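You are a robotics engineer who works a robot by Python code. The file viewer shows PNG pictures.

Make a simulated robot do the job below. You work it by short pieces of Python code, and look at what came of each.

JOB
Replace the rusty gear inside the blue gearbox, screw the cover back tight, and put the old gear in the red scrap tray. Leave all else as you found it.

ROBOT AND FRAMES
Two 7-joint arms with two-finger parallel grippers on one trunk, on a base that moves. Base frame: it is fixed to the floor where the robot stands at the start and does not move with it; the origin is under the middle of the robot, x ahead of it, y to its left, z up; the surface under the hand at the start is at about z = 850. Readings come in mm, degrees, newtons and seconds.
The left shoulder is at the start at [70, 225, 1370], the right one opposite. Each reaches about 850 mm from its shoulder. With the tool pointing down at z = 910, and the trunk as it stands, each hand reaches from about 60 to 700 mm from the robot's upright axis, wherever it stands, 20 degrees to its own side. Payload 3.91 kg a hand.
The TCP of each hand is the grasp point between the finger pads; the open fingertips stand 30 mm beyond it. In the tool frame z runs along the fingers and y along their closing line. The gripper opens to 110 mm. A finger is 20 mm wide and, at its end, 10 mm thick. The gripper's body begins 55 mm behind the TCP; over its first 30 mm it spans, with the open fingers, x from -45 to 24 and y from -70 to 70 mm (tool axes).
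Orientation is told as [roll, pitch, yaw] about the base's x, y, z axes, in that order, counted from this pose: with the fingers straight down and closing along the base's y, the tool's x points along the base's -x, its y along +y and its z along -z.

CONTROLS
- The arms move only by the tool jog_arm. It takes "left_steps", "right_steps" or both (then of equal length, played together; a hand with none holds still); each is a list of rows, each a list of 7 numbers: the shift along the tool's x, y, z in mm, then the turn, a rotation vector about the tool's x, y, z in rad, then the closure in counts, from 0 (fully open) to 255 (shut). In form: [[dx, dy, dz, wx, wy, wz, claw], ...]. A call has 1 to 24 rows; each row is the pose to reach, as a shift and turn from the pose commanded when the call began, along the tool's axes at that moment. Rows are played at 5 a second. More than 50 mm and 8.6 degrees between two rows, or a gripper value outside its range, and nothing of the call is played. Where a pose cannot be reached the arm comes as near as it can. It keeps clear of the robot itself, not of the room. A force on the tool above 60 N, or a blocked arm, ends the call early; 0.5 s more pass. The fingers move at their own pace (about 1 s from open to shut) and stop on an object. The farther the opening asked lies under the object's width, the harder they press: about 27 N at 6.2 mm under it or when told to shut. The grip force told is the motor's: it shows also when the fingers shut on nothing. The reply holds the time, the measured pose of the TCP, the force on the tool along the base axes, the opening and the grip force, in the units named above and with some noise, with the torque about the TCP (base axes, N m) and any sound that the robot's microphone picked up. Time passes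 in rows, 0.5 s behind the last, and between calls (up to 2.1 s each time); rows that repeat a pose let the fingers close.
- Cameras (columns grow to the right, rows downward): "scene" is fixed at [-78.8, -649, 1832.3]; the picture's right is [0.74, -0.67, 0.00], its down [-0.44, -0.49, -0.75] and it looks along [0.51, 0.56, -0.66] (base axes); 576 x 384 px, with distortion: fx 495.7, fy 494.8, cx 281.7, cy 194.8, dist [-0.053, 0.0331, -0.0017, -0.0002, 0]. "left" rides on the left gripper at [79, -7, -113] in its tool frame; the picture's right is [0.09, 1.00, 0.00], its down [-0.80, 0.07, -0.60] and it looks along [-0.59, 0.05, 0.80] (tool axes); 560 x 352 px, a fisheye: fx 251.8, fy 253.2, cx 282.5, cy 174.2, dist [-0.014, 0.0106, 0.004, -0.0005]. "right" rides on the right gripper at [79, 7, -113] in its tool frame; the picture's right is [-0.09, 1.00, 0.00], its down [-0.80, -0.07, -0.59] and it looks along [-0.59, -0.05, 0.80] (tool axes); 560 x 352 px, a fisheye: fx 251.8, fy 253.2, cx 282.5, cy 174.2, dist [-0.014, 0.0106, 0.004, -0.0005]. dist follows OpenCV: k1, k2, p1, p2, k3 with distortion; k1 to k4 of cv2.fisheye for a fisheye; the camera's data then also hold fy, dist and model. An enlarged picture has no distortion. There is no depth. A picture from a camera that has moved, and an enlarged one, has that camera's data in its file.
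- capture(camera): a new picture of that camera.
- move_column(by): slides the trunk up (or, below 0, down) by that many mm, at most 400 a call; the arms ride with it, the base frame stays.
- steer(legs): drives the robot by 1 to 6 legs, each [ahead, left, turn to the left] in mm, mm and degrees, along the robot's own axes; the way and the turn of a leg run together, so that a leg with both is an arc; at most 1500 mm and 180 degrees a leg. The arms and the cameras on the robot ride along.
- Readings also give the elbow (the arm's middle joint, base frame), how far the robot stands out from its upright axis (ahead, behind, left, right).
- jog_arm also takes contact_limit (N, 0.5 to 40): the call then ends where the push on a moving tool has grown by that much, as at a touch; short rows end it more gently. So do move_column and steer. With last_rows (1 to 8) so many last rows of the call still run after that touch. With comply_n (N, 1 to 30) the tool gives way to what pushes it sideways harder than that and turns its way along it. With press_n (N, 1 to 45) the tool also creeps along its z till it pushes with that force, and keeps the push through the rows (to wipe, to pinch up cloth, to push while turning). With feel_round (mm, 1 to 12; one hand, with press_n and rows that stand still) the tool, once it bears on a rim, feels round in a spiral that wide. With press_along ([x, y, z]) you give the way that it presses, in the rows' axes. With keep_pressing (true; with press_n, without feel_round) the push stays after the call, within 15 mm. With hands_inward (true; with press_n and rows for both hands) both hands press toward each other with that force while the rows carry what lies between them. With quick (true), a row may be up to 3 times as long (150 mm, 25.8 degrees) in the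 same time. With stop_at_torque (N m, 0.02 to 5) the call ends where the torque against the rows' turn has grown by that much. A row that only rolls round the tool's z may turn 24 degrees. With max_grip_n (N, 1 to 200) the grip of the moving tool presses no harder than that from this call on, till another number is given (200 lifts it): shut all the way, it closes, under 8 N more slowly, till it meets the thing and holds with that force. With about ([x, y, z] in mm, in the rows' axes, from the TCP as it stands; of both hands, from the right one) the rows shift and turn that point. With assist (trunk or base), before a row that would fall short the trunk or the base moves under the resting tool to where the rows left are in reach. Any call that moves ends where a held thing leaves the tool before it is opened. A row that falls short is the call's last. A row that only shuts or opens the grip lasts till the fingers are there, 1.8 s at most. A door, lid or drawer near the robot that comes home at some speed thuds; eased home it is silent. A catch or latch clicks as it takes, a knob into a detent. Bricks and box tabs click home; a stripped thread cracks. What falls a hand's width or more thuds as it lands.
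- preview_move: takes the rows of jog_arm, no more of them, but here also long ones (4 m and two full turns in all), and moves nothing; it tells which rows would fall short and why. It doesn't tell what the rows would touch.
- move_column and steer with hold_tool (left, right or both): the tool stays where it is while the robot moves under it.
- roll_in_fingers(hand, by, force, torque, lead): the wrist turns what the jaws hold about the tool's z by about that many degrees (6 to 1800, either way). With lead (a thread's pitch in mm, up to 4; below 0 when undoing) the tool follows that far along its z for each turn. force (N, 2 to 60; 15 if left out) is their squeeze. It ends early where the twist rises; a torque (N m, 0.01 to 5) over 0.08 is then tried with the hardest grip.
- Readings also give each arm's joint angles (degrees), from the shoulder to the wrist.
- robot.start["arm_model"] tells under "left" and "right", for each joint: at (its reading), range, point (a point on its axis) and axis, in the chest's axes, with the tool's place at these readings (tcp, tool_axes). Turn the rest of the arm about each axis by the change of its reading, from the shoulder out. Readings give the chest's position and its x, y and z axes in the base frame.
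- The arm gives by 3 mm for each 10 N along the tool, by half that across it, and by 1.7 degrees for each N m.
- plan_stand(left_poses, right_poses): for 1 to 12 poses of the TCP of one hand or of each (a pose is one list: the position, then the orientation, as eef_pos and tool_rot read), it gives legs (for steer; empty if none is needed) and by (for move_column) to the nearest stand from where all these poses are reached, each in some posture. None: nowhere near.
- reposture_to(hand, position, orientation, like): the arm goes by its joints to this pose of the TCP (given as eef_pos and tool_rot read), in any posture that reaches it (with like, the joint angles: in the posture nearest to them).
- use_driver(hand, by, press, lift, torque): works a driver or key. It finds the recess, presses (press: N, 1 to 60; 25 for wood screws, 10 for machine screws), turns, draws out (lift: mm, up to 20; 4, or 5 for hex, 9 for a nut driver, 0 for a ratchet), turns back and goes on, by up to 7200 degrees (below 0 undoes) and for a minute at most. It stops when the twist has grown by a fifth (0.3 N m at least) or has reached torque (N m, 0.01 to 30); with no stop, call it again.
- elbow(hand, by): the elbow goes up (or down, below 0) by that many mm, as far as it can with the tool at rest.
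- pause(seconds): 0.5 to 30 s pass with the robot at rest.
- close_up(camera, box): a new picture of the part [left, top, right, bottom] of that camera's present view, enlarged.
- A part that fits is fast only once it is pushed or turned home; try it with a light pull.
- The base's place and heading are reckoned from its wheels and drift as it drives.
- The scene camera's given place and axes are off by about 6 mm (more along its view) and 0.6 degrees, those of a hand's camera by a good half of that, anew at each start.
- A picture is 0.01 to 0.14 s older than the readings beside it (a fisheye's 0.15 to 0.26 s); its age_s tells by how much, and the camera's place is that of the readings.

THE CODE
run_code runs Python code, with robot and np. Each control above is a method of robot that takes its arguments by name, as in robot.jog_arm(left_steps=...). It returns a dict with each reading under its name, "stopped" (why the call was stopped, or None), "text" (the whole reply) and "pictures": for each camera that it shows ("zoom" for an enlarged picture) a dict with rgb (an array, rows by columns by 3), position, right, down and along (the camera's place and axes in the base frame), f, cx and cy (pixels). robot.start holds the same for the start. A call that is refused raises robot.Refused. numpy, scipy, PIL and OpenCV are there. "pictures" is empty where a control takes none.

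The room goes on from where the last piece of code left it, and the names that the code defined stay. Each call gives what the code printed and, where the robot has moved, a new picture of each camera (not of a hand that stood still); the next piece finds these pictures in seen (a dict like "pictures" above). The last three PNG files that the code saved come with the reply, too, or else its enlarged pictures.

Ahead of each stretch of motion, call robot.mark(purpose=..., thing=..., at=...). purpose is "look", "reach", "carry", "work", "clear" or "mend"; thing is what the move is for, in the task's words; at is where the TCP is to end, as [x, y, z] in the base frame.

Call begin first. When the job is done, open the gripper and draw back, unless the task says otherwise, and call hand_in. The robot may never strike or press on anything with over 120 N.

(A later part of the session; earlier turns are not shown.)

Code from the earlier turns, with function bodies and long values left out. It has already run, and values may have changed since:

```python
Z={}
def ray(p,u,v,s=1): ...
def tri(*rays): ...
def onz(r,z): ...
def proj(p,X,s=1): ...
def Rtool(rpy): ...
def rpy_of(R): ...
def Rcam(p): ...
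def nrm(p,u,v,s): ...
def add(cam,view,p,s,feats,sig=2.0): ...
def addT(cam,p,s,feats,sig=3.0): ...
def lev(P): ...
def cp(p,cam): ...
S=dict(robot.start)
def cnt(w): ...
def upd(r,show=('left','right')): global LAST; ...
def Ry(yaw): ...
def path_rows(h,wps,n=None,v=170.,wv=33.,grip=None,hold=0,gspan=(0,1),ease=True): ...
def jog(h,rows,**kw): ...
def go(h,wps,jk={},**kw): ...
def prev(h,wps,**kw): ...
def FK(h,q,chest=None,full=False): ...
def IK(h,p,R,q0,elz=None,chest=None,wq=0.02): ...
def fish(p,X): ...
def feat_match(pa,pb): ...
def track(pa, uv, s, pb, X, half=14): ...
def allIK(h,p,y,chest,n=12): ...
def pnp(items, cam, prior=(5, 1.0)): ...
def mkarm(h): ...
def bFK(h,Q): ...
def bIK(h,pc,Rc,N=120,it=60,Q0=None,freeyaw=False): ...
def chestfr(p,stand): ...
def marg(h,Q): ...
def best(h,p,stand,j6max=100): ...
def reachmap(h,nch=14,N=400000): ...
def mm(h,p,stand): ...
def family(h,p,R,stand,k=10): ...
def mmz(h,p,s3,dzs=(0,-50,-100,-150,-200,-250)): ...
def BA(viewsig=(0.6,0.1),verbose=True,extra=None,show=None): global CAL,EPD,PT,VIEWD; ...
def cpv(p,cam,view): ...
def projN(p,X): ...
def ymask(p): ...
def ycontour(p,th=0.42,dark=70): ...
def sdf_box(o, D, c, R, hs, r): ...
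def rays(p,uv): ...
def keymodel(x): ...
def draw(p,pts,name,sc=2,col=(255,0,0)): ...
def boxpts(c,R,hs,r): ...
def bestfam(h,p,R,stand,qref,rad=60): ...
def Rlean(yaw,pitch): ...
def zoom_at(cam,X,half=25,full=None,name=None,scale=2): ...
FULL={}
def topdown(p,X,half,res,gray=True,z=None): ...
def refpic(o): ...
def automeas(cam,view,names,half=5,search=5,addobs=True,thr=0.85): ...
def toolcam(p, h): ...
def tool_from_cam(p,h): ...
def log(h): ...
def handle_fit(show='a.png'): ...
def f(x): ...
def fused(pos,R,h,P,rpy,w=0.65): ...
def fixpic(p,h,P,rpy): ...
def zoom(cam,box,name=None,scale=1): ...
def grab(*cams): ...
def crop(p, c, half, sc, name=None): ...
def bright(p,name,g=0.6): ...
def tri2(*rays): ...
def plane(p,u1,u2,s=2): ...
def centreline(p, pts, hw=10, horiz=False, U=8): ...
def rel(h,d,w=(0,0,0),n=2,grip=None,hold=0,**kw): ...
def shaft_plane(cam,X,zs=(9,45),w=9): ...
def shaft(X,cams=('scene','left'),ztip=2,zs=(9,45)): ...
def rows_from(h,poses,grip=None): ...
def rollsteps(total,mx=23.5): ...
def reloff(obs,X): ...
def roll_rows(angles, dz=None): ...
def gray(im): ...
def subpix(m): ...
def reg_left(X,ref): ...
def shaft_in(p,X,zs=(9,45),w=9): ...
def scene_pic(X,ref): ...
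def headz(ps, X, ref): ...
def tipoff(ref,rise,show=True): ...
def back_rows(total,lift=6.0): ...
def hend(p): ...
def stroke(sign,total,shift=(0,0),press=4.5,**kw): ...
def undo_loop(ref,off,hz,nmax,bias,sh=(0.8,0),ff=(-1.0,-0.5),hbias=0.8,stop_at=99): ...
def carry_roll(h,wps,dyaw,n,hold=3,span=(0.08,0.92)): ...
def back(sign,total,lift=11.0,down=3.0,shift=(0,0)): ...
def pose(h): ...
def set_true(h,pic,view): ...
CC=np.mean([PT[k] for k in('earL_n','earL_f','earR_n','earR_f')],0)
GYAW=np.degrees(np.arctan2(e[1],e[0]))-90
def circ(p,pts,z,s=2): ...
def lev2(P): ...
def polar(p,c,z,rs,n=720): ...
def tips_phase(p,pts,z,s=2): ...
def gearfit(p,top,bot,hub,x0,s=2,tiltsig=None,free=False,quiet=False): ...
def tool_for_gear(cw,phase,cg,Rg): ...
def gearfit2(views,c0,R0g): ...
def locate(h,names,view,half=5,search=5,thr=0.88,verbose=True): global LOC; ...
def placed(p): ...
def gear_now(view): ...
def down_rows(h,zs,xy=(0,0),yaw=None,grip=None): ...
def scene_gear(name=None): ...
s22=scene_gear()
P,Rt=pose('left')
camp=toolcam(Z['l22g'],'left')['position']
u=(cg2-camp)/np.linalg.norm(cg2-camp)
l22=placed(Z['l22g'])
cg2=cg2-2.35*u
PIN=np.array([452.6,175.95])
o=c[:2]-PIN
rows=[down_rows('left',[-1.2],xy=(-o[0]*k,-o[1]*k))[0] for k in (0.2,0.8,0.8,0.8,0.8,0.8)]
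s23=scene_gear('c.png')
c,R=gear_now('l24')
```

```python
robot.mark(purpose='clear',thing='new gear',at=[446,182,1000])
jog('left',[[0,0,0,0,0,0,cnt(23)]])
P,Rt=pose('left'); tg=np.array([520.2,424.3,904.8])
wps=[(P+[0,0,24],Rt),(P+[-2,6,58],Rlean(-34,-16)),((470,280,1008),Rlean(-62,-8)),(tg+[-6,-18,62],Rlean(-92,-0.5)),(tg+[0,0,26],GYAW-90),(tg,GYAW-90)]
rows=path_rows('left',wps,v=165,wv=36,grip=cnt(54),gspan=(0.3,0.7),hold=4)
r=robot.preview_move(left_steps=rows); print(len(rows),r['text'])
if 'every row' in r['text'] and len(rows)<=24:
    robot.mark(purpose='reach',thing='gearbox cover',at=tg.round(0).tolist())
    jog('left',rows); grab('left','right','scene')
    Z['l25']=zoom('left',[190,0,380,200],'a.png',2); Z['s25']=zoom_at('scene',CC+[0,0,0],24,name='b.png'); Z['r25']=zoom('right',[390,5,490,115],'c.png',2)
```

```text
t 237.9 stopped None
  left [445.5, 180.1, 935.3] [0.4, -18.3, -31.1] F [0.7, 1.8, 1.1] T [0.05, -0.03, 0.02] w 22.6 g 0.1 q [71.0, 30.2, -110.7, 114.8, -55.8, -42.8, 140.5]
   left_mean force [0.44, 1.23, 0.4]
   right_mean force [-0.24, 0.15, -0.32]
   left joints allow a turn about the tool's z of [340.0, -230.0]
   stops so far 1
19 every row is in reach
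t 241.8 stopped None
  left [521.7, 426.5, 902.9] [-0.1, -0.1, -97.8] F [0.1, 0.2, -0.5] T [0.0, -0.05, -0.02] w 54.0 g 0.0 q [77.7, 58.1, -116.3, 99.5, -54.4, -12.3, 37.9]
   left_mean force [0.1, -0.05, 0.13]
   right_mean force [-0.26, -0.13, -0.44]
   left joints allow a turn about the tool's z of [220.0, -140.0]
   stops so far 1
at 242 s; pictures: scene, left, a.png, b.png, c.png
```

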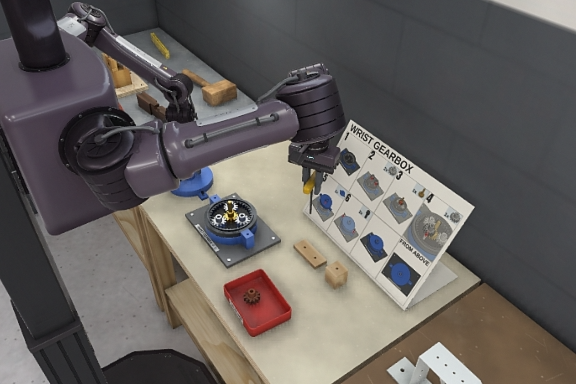

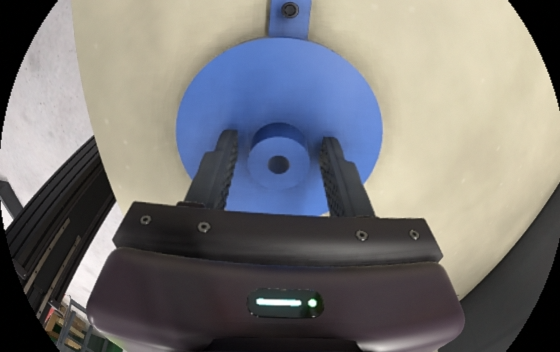

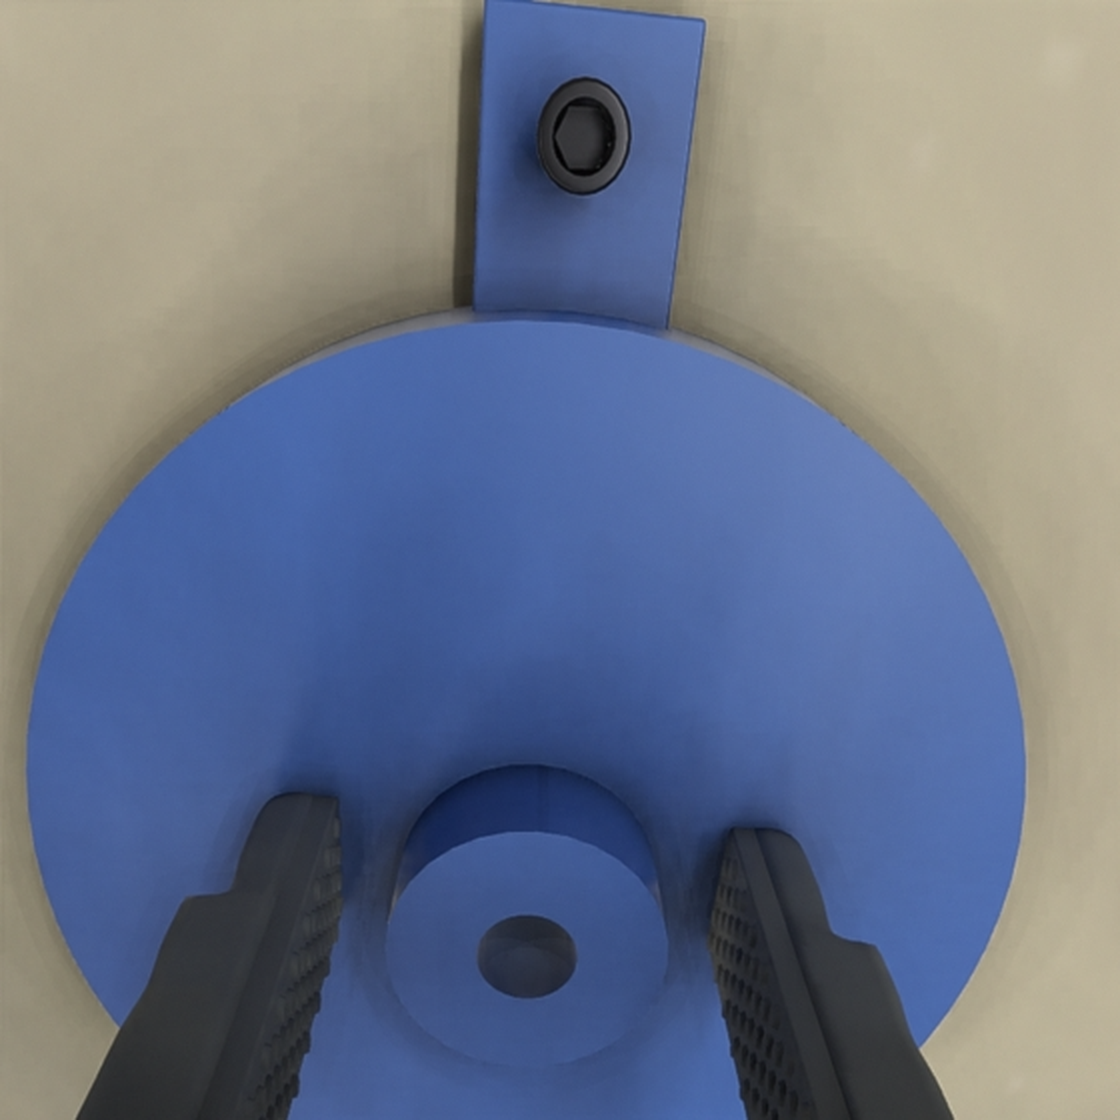

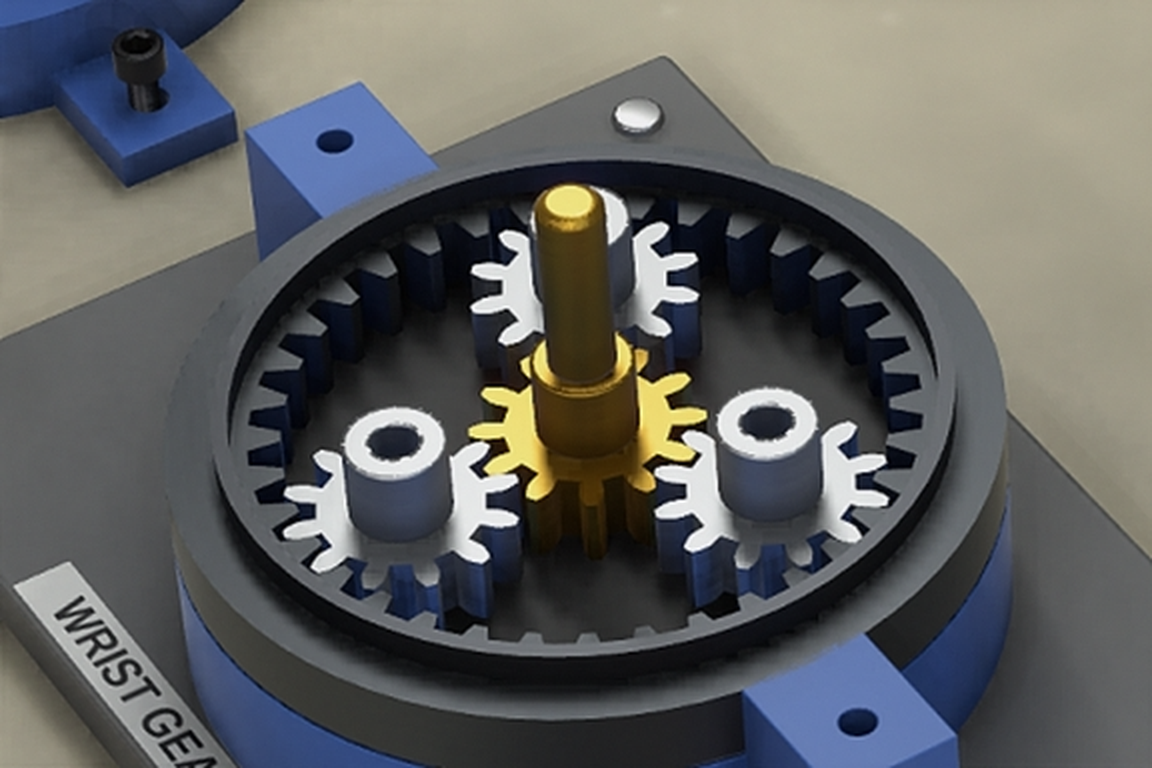

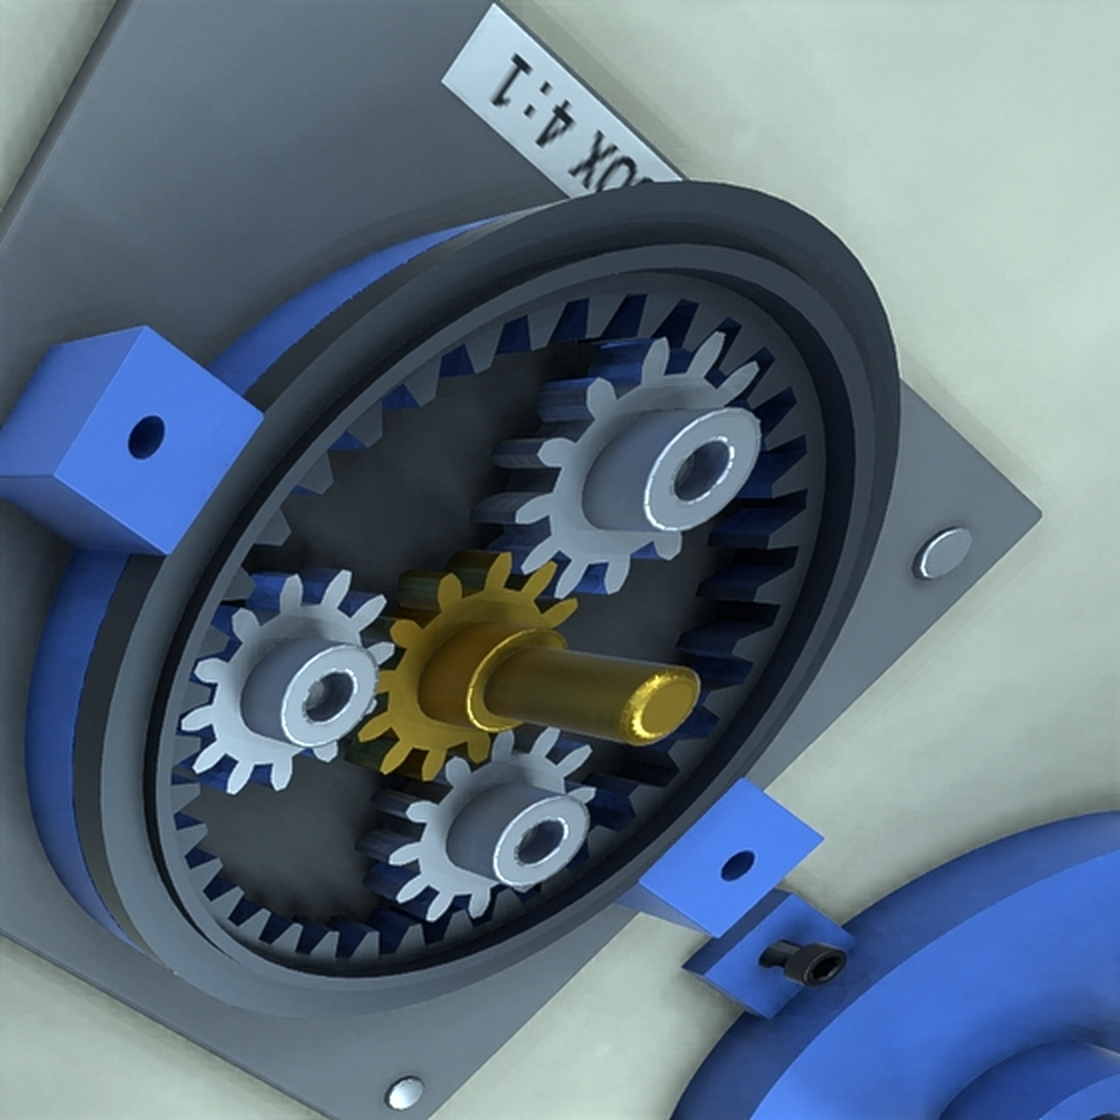

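```python
t25=toolcam(Z['l25'],'left'); t11=toolcam(Z['l11'],'left')
for z in (12,13,14): print(z,circ(t25,[(385,950),(668,945),(528,831),(526,1067)],z),circ(t25,[(27,770),(1025,765),(540,320),(118,1028),(922,1040)],z+19.5),circ(t11,[(28,745),(1031,745),(540,292),(112,1030),(935,1020)],z+19.5))
r25=cp(Z['r25'],'right'); s25=cp(Z['s25'],'scene')
hd,e1=tri2(ray(r25,826,967,2),ray(s25,138,44,2)); ho,e2=tri2(ray(r25,774,955,2),ray(s25,150,98,2)); print(hd,e1,ho,e2)
def zon(p,uv,xy): 
    o,d=ray(p,*uv,2); t=((xy-o[:2])@d[:2])/(d[:2]@d[:2]); return o+d*t
e=onz(ray(s25,150,98,2),858.5); print(e,zon(s25,(138,44),e[:2]))
e=onz(ray(r25,774,955,2),858.5); print(e,zon(r25,(826,967),e[:2]))
```

```text
12 (array([-3.05, -0.26]), np.float64(19.12), np.float64(0.03)) (array([-2.49, -0.44]), np.float64(71.92), np.float64(0.24)) (array([-1.06, -0.73]), np.float64(72.53), np.float64(1.49))
13 (array([-3.72, -0.21]), np.float64(19.27), np.float64(0.03)) (array([-3.07, -0.4 ]), np.float64(72.41), np.float64(0.24)) (array([-1.63, -0.7 ]), np.float64(73.02), np.float64(1.5))
14 (array([-4.4 , -0.16]), np.float64(19.42), np.float64(0.03)) (array([-3.65, -0.36]), np.float64(72.91), np.float64(0.24)) (array([-2.2 , -0.66]), np.float64(73.52), np.float64(1.51))
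[508.36207162 335.85933391 870.89507321] [0.43, 0.43] [509.56103199 336.04255385 856.71209924] [0.47, 0.47]
[508.7 334.9 858.5] [507.95177237 335.34514946 871.99426651]
[509.6 333.3 858.5] [508.402181   333.24751642 872.56044054]
at 242 s; pictures: none, as the robot has not moved
```

```python
g=[-2.0,-0.3,-0.3,0,0,0]
jog('left',[g+[cnt(46)],g+[255],g+[255]])
P,Rt=pose('left'); tg=np.array([CC[0],CC[1],957.])
wps=[(P+[0,0,30],Rt),(P+[-4,-14,100],Rt),((505,320,1034),GYAW-90),(tg+[2,22,74],GYAW-90),(tg+[0,0,48],GYAW-90)]
rows=path_rows('left',wps,v=150,hold=5)
P0,R0_=pose('left'); print((np.array([P0+R0_@np.array(k[:3]) for k in rows])).round(0).tolist())
r=robot.preview_move(left_steps=rows); print(len(rows),r['text'])
```

```text
t 243.2 stopped None
  left [521.3, 422.9, 903.0] [-0.1, -0.2, -97.7] F [0.3, 0.0, 0.6] T [-0.06, 0.2, -0.07] w 37.7 g 27.1 q [77.6, 57.8, -116.1, 99.8, -54.6, -12.3, 38.4]
   left_mean force [-1.17, -0.45, 0.18]
   right_mean force [0.14, -0.47, -0.21]
   left joints allow a turn about the tool's z of [220.0, -140.0]
   stops so far 1
[[521.0, 423.0, 913.0], [521.0, 423.0, 937.0], [520.0, 419.0, 969.0], [518.0, 412.0, 997.0], [515.0, 398.0, 1013.0], [512.0, 371.0, 1025.0], [507.0, 338.0, 1033.0], [504.0, 308.0, 1034.0], [500.0, 278.0, 1034.0], [496.0, 247.0, 1033.0], [493.0, 217.0, 1032.0], [490.0, 193.0, 1031.0], [488.0, 177.0, 1015.0], [488.0, 171.0, 1005.0], [488.0, 171.0, 1005.0], [488.0, 171.0, 1005.0], [488.0, 171.0, 1005.0], [488.0, 171.0, 1005.0], [488.0, 171.0, 1005.0]]
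19 every row is in reach
at 243 s; pictures: scene, left
```

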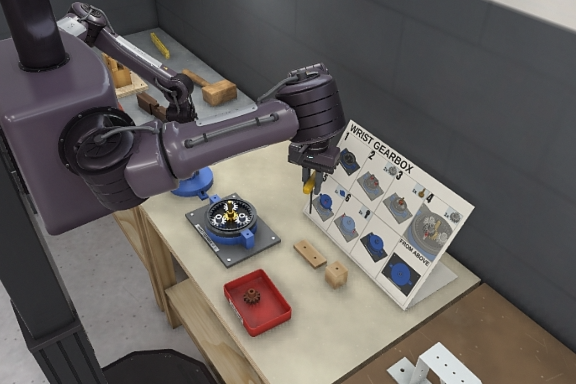

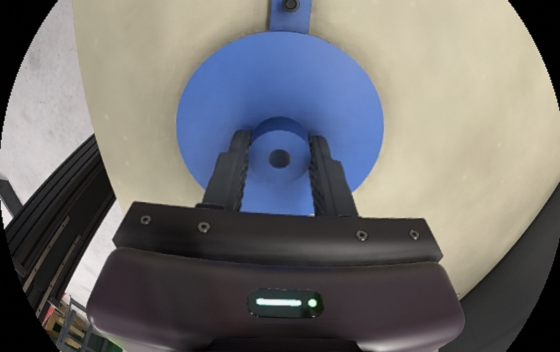

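```python
import inspect
print(S.keys() if isinstance(S,dict) else S)
print(pose('left')); print(pose('right'))
print(len(rows)); print(np.round(np.array(rows),3))
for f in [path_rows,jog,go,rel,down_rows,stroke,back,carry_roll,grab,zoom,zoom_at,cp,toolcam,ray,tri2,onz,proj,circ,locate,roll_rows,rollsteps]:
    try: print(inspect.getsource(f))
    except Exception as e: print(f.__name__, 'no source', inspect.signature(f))
for k,v in PT.items(): print(k,np.round(v,1))
```

```text
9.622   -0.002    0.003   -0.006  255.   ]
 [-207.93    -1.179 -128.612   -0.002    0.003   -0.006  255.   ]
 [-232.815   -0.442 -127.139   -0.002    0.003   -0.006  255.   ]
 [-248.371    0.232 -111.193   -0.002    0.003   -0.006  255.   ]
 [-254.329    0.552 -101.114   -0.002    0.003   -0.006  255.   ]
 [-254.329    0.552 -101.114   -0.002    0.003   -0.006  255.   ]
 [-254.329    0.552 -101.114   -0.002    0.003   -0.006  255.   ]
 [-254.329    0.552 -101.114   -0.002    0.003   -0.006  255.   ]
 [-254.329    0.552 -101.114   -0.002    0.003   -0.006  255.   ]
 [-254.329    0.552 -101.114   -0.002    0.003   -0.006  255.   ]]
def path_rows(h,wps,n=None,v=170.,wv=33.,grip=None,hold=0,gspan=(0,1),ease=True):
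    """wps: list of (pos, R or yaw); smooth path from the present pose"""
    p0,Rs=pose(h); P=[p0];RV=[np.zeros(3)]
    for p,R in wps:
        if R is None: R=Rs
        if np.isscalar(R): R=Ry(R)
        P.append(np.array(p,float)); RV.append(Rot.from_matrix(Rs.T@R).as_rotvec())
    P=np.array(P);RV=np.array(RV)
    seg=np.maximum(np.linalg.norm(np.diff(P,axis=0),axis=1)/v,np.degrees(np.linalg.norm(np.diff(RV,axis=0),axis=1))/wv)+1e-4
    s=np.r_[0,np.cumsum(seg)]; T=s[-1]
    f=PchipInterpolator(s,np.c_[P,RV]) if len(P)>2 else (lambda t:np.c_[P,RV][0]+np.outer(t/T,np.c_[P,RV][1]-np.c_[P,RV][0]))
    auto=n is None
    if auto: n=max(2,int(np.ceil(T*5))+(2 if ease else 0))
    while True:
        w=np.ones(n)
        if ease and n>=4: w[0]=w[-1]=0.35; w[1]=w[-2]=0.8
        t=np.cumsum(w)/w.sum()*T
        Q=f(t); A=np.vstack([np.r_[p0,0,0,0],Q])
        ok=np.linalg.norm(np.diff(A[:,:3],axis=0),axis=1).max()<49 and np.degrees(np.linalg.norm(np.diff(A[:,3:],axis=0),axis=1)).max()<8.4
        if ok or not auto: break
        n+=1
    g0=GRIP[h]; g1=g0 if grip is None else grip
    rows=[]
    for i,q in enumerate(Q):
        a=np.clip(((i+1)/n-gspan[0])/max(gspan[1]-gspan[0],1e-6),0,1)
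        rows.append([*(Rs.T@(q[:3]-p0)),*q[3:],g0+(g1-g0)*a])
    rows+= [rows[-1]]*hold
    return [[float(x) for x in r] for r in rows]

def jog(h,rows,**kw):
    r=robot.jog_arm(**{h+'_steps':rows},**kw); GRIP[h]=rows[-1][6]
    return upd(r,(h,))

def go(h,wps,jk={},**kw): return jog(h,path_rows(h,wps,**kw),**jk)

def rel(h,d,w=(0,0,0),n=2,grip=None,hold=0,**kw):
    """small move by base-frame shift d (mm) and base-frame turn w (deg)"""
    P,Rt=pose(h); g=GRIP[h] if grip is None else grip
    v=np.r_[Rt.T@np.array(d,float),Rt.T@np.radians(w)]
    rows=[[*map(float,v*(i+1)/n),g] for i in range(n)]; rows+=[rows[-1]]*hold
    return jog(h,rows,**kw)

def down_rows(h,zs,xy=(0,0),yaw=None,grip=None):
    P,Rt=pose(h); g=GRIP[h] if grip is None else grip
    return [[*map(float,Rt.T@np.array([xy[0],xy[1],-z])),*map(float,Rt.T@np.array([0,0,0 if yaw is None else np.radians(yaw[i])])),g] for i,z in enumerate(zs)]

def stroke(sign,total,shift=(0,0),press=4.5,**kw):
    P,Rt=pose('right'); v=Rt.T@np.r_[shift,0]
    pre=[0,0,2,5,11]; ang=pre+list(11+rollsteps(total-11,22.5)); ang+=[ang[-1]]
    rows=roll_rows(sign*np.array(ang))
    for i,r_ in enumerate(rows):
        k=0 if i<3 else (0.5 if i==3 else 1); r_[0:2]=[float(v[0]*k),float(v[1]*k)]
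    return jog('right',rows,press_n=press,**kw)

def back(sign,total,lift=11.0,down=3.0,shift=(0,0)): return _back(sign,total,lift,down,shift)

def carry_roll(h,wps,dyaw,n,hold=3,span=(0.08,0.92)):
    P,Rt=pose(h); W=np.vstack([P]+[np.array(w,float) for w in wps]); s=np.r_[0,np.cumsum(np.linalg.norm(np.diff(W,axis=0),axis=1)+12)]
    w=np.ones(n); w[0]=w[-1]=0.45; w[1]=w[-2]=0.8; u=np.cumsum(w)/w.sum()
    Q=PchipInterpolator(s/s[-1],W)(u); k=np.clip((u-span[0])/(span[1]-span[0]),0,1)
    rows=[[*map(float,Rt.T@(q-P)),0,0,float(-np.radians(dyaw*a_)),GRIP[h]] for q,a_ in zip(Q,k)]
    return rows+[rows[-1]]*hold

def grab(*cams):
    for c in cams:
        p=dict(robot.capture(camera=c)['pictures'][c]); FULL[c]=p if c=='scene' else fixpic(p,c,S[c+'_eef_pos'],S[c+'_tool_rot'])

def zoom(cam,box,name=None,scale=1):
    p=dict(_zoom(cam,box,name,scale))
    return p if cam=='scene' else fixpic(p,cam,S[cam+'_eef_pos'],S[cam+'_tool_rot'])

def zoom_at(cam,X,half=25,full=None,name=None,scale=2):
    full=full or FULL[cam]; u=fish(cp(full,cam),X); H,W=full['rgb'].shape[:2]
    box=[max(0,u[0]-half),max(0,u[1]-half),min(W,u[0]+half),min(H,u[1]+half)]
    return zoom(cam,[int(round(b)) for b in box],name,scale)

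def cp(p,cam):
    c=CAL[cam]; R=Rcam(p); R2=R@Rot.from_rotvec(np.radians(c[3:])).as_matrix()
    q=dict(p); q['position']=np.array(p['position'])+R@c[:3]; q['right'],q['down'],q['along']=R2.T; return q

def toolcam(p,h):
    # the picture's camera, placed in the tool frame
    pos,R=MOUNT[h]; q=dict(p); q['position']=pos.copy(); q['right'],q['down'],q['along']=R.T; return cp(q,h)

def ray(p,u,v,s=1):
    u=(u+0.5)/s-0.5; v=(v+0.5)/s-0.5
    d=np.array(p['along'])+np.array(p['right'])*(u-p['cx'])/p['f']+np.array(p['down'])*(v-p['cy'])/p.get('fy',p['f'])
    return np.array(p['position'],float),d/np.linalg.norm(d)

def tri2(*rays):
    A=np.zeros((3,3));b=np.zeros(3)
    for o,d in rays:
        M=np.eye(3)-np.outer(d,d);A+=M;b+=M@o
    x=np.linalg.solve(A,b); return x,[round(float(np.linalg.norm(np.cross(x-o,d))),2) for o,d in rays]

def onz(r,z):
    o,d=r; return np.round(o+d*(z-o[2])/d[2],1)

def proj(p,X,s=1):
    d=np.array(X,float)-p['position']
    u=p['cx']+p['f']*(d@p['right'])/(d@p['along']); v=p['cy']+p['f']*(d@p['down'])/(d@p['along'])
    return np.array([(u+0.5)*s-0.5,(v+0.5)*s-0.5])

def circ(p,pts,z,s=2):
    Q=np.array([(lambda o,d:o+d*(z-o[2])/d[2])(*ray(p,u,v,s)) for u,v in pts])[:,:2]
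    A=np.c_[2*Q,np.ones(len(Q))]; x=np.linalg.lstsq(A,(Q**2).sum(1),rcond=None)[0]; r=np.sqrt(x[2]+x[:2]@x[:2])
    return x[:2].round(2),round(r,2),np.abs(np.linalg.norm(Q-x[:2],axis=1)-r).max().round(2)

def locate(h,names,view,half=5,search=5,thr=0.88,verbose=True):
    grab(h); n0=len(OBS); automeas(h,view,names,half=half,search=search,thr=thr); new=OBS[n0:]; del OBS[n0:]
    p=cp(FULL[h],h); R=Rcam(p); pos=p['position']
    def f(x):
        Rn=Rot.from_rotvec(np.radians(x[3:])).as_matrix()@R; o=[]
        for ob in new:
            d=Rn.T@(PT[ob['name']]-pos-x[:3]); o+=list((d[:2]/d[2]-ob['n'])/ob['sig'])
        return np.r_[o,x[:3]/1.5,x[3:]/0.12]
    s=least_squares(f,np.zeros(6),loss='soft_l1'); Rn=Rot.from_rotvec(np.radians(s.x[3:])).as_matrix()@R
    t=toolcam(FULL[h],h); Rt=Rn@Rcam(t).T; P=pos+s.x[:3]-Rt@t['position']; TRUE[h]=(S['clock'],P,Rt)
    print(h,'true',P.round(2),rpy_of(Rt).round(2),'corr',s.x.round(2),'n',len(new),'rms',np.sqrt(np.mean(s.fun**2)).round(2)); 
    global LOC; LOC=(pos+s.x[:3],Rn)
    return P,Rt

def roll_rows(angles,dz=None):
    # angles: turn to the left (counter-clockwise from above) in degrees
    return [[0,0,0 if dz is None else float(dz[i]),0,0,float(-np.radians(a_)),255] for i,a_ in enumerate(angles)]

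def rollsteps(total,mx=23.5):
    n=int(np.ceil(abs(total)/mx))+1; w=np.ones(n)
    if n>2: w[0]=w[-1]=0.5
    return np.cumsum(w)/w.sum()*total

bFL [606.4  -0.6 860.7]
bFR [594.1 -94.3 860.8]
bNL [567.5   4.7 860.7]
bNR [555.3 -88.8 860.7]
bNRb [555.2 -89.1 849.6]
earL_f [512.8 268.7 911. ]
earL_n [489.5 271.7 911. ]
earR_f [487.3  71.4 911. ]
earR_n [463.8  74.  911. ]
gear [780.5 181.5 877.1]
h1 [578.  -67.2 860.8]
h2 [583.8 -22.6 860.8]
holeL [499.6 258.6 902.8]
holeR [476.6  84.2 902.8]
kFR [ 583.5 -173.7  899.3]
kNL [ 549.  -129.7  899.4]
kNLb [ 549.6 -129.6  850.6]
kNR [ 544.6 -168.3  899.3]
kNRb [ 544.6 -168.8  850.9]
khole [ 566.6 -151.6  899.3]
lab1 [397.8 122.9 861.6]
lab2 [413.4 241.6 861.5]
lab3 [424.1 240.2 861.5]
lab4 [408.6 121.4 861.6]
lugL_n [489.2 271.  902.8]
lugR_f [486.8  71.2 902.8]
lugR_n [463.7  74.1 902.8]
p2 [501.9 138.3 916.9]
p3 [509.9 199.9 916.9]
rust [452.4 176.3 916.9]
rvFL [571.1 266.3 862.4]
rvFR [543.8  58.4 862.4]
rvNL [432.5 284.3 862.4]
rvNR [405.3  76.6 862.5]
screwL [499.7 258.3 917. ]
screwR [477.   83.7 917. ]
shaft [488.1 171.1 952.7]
at 243 s; pictures: none, as the robot has not moved
```

```python
print(pose('left')[0], S['left_tool_rot'], pose('right')[0], S['right_tool_rot'])
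print(np.round(np.array(rows)[:,:3],1).tolist())
print([k for k in S.keys()])
grab('scene','left','right')
from PIL import Image
Image.fromarray(FULL['scene']['rgb']).resize((1152,768),Image.LANCZOS).save('s.png')
Image.fromarray(FULL['left']['rgb']).resize((1120,704),Image.LANCZOS).save('l.png')
Image.fromarray(FULL['right']['rgb']).resize((1120,704),Image.LANCZOS).save('r.png')
```

```text
[521.3 422.9 903. ] [-0.1, -0.2, -97.7] [ 599.6  -21.1 1079.1] [0.0, 0.1, 22.7]
[[-0.0, -0.0, -10.2], [-0.2, -0.1, -33.5], [-3.9, -0.7, -65.9], [-11.7, -1.9, -93.9], [-25.4, -2.7, -109.4], [-53.2, -2.9, -121.6], [-86.4, -2.7, -129.3], [-116.4, -2.5, -130.6], [-147.2, -2.2, -130.3], [-178.6, -1.8, -129.6], [-207.9, -1.2, -128.6], [-232.8, -0.4, -127.1], [-248.4, 0.2, -111.2], [-254.3, 0.6, -101.1], [-254.3, 0.6, -101.1], [-254.3, 0.6, -101.1], [-254.3, 0.6, -101.1], [-254.3, 0.6, -101.1], [-254.3, 0.6, -101.1]]
['stopped', 'text', 'clock', 'left_eef_pos', 'left_tool_rot', 'left_force', 'left_wrist_torque', 'left_width', 'left_grip_force', 'left_joint angles', 'left_elbow', 'right_eef_pos', 'right_tool_rot', 'right_force', 'right_wrist_torque', 'right_width', 'right_grip_force', 'right_joint angles', 'right_elbow', 'trunk travel left (down, up)', 'robot x, y, heading', 'stands out', 'chest position', 'chest axes', 'pictures', 'arm_model', 'right hand out of reach, approached as far as the arm can', "right joints allow a turn about the tool's z of", 'stops so far', 'stopped in leg 1', 'left_mean force', 'right_mean force', 'turned', "left joints allow a turn about the tool's z of", 'stopped in row 6 (left hand)', 'stopped in row 5 (left hand)', 'stopped in row 11 (left hand)']
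at 243 s; pictures: s.png, l.png, r.png
```

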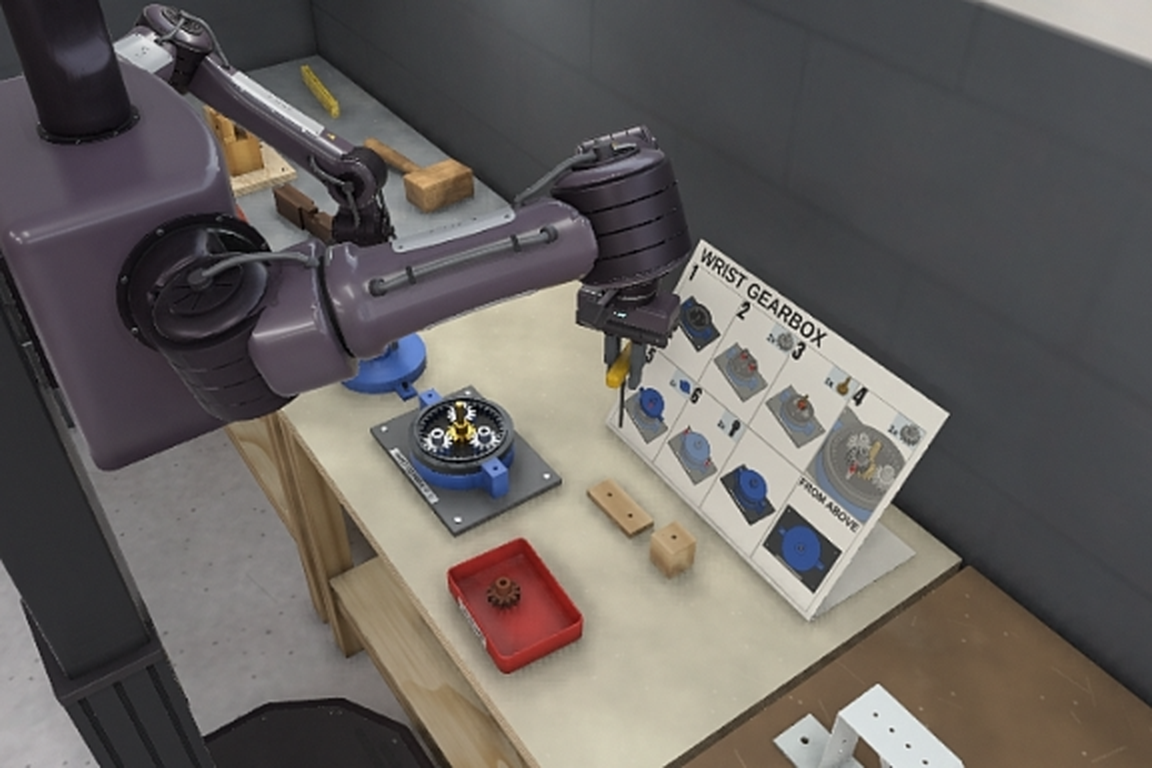

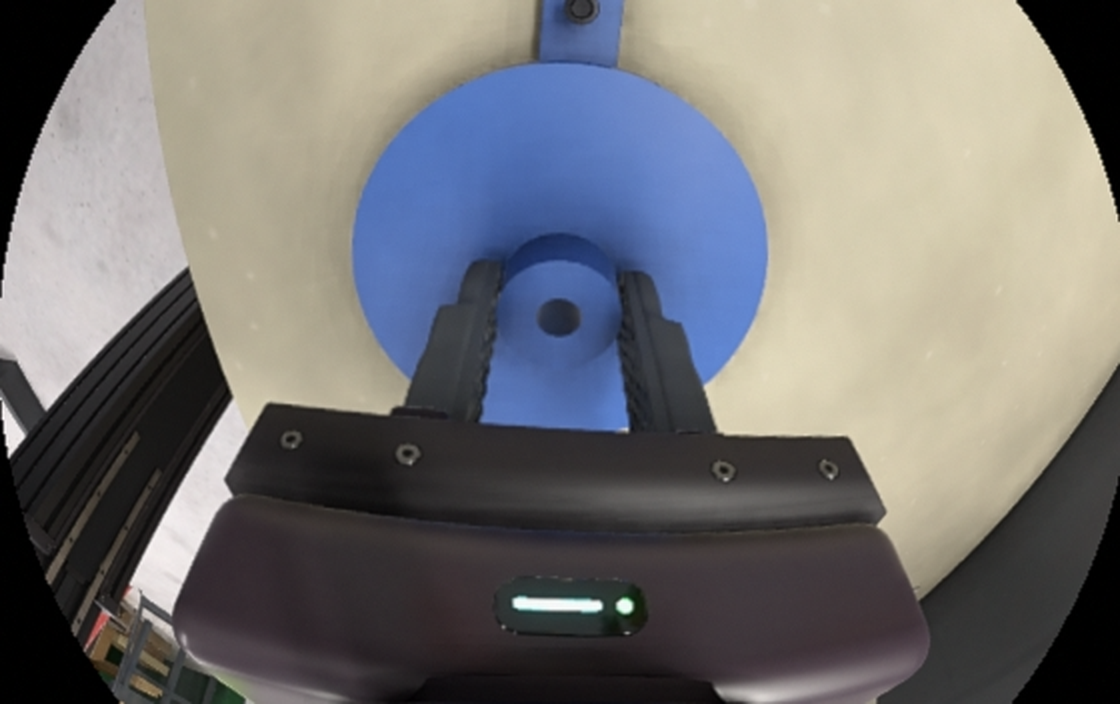

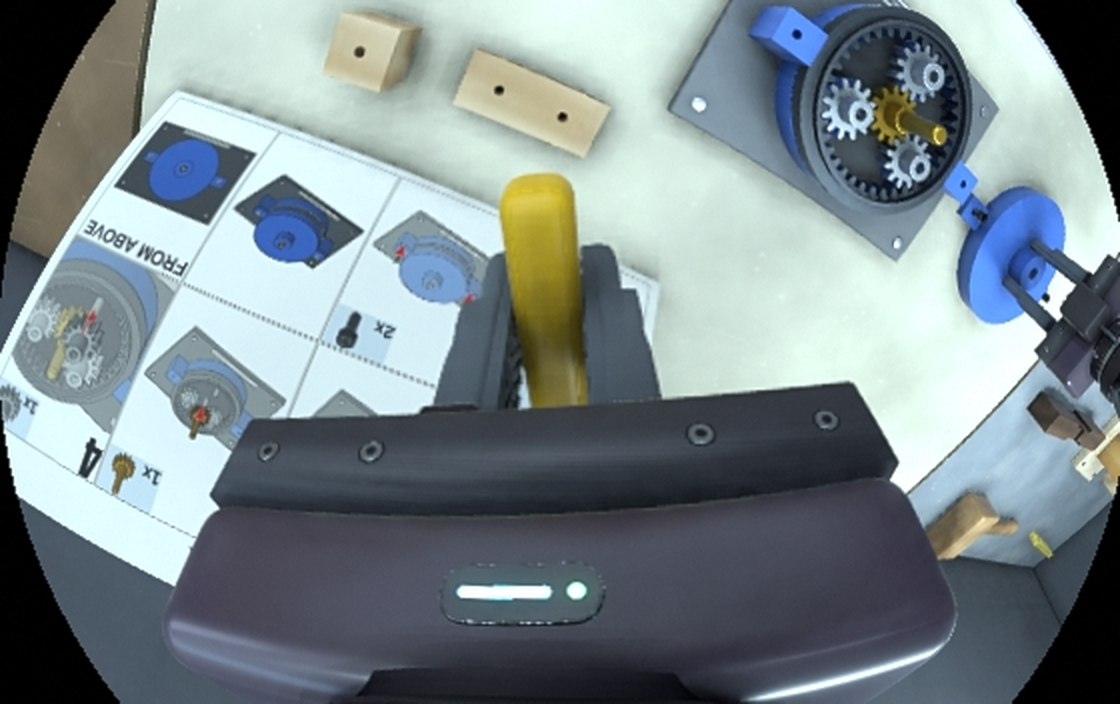

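```python
pv=robot.preview_move(left_steps=rows)['text']; print(pv[:200])
if 'every row' in pv:
    robot.mark(purpose='carry',thing='gearbox cover',at=[488,171,957])
    r=jog('left',rows)
    print(S['text'][:900])
    grab('scene','left','right')
    Z={}
    Z['r']=zoom('right',[370,0,530,140],'zr.png',2)
    Z['l']=zoom('left',[200,0,360,190],'zl.png',2)
    Z['s']=zoom('scene',[180,160,290,260],'zs.png',2)
```

```text
every row is in reach
t 247.3 stopped None
  left [490.3, 168.4, 1006.4] [0.0, 0.3, -97.2] F [-0.8, 0.2, -4.4] T [-0.01, -0.01, 0.0] w 37.7 g 26.6 q [90.8, 19.0, -111.5, 103.9, -69.4, -4.6, 83.4]
   left_mean force [0.27, -0.03, -4.71]
   right_mean force [0.15, 0.21, -0.43]
   left joints allow a turn about the tool's z of [270.0, -90.0]
   stops so far 1
clock: 0.0
left_eef_pos: [457.3, 418.8, 1136.2]
left_tool_rot: [-0.1, 0.1, -0.1]
left_force: [-0.5, 0.2, -0.6]
left_wrist_torque: [0.0, 0.01, 0.03]
left_width: 110.1
left_grip_force: 0.0
left_joint angles: [-32.6, 127.1, 14.4, 101.5, -60.2, 25.2, 123.8]
left_elbow: [186.4, 460.3, 1514.8]
right_eef_pos: [443.7, 5.7, 1009.8]
right_tool_rot: [-0.1, 0.2, 0.0]
right_force: [-0.2, 0.6, -0.1]
right_wrist_torque: [0.0, 0.03, 0.01]
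right_width: 110.0
right_grip_force: 0.1
right_joint angles: [12.2, -7.3, -31.0, 97.8, 0.2, -111.8, 31.5]
right_elbow: [149.3, -175.5, 1083.1]
trunk travel left (down, up): [-865.0, 75.0]
robot x, y, heading: [0.6, -2.5, 0.0]
stands out: [509.0, 265.0, 541.0, 284.0]
chest position: [6.0, 2.8, 1370.0]
chest axes: [[1.0, 0.0, -0.0035], [0.0, 1.0, -0.002], [0.0035, 0.002, 1.0]]
at 247 s; pictures: scene, left, zr.png, zl.png, zs.png
```

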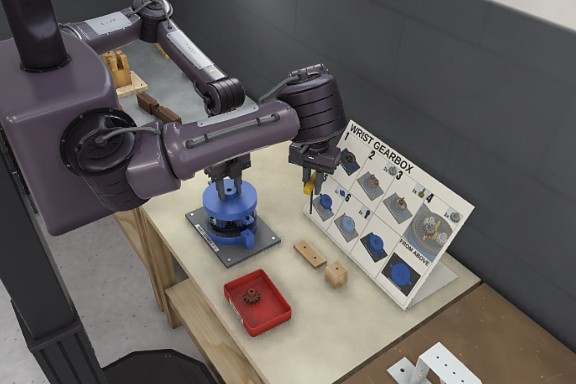

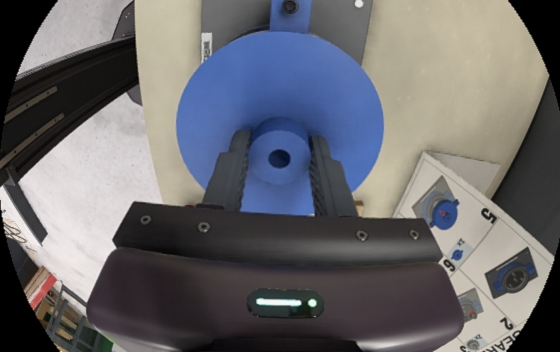

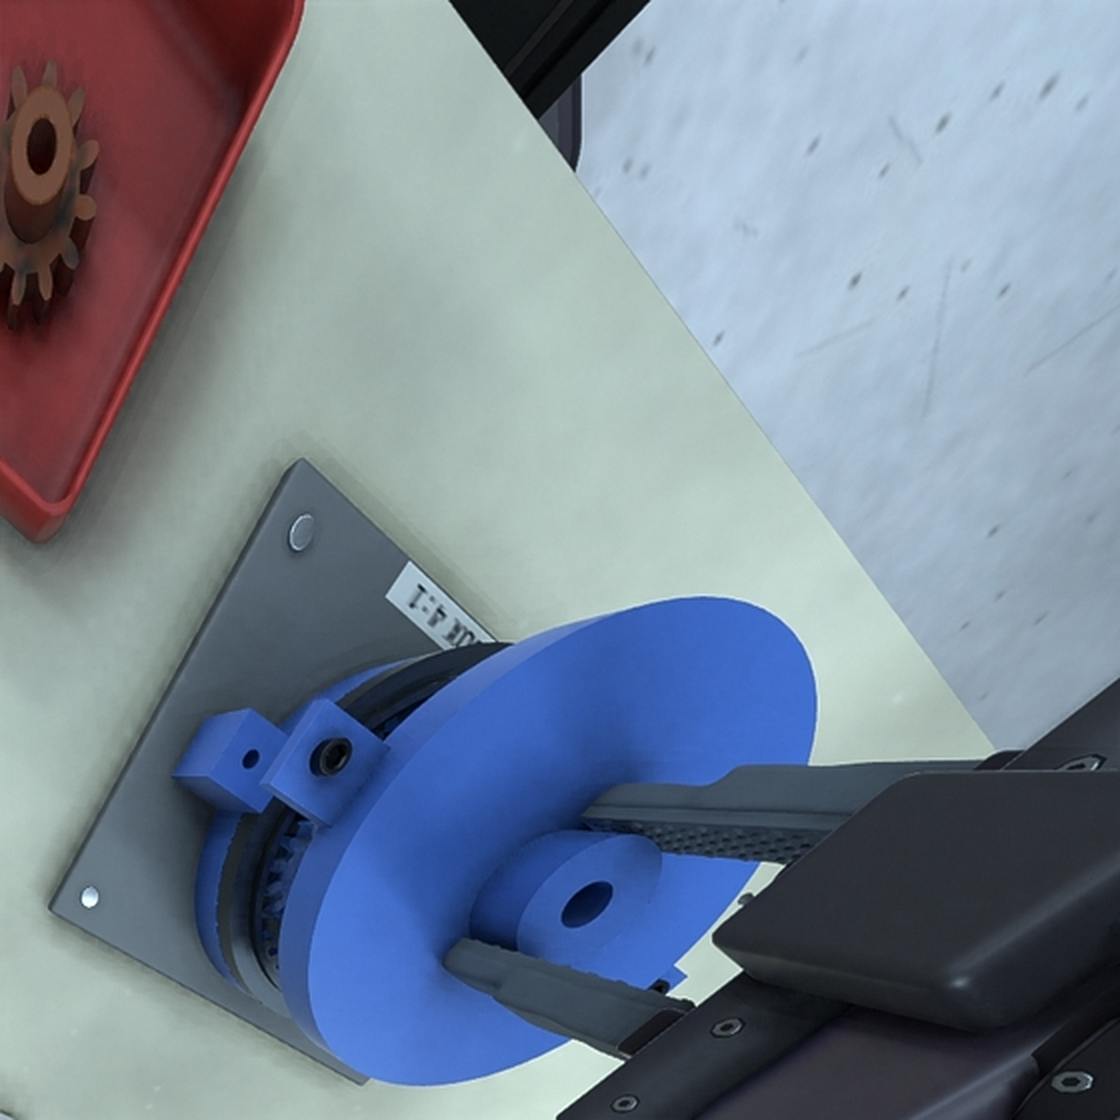

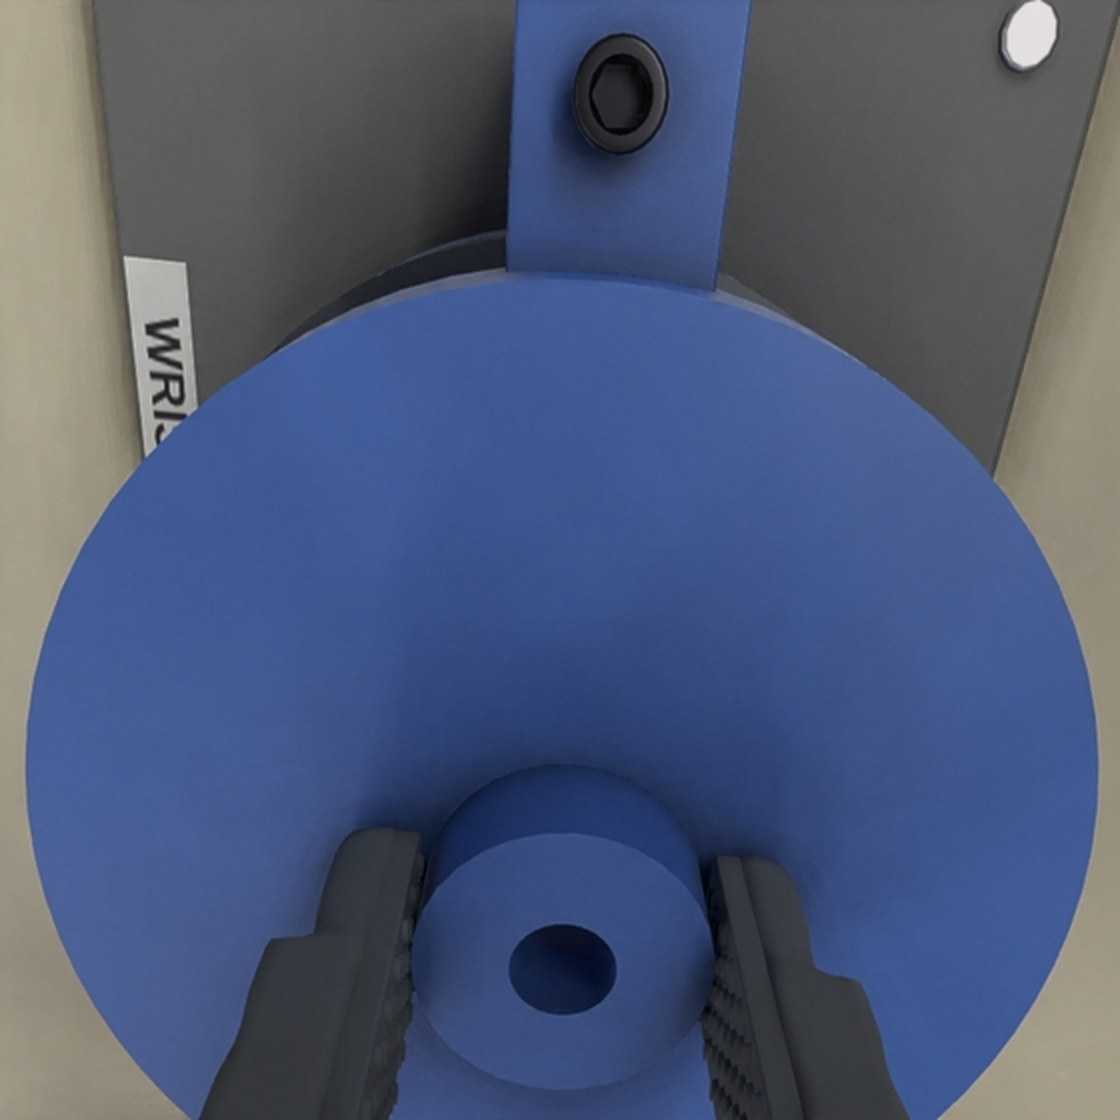

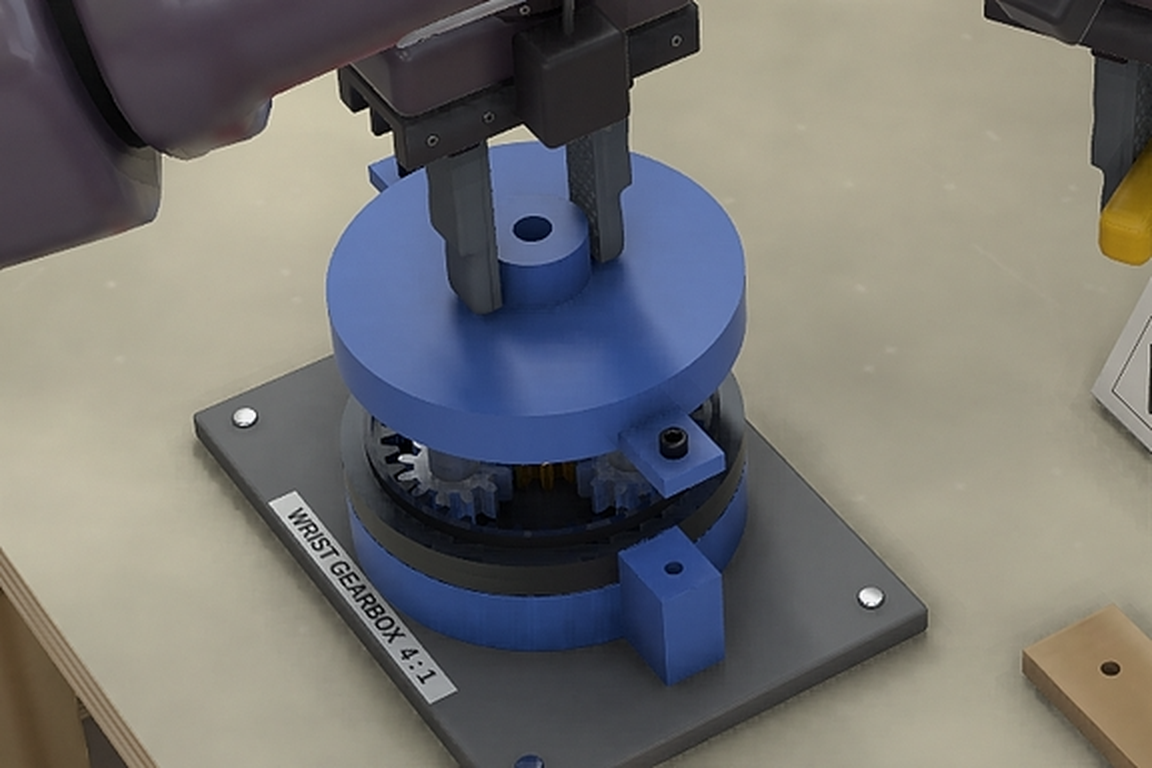

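```python
Z['r2']=zoom('right',[395,45,480,120],'zr.png',2)
Z['s2']=zoom('scene',[215,170,275,240],'zs.png',2)
for k,c in (('r2','right'),('s2','scene')):
    p=cp(Z[k],c)
    print(k,Z[k]['rgb'].shape,{n:proj(p,PT[n],2).round(1).tolist() for n in ['holeR','lugR_n','lugR_f','rvNR','rvFR','lab1','lab4']})
```

```text
r2 (560, 560, 3) {'holeR': [179.6, 63.8], 'lugR_n': [178.4, -89.0], 'lugR_f': [50.0, 117.3], 'rvNR': [337.2, -624.3], 'rvFR': [-312.0, 483.0], 'lab1': [665.3, -539.8], 'lab4': [591.3, -431.6]}
s2 (384, 576, 3) {'holeR': [604.7, 703.8], 'lugR_n': [589.4, 752.7], 'lugR_f': [672.4, 712.4], 'rvNR': [398.7, 985.3], 'rvFR': [887.0, 744.3], 'lab1': [256.1, 895.9], 'lab4': [296.1, 877.2]}
at 247 s; pictures: zr.png, zs.png
```

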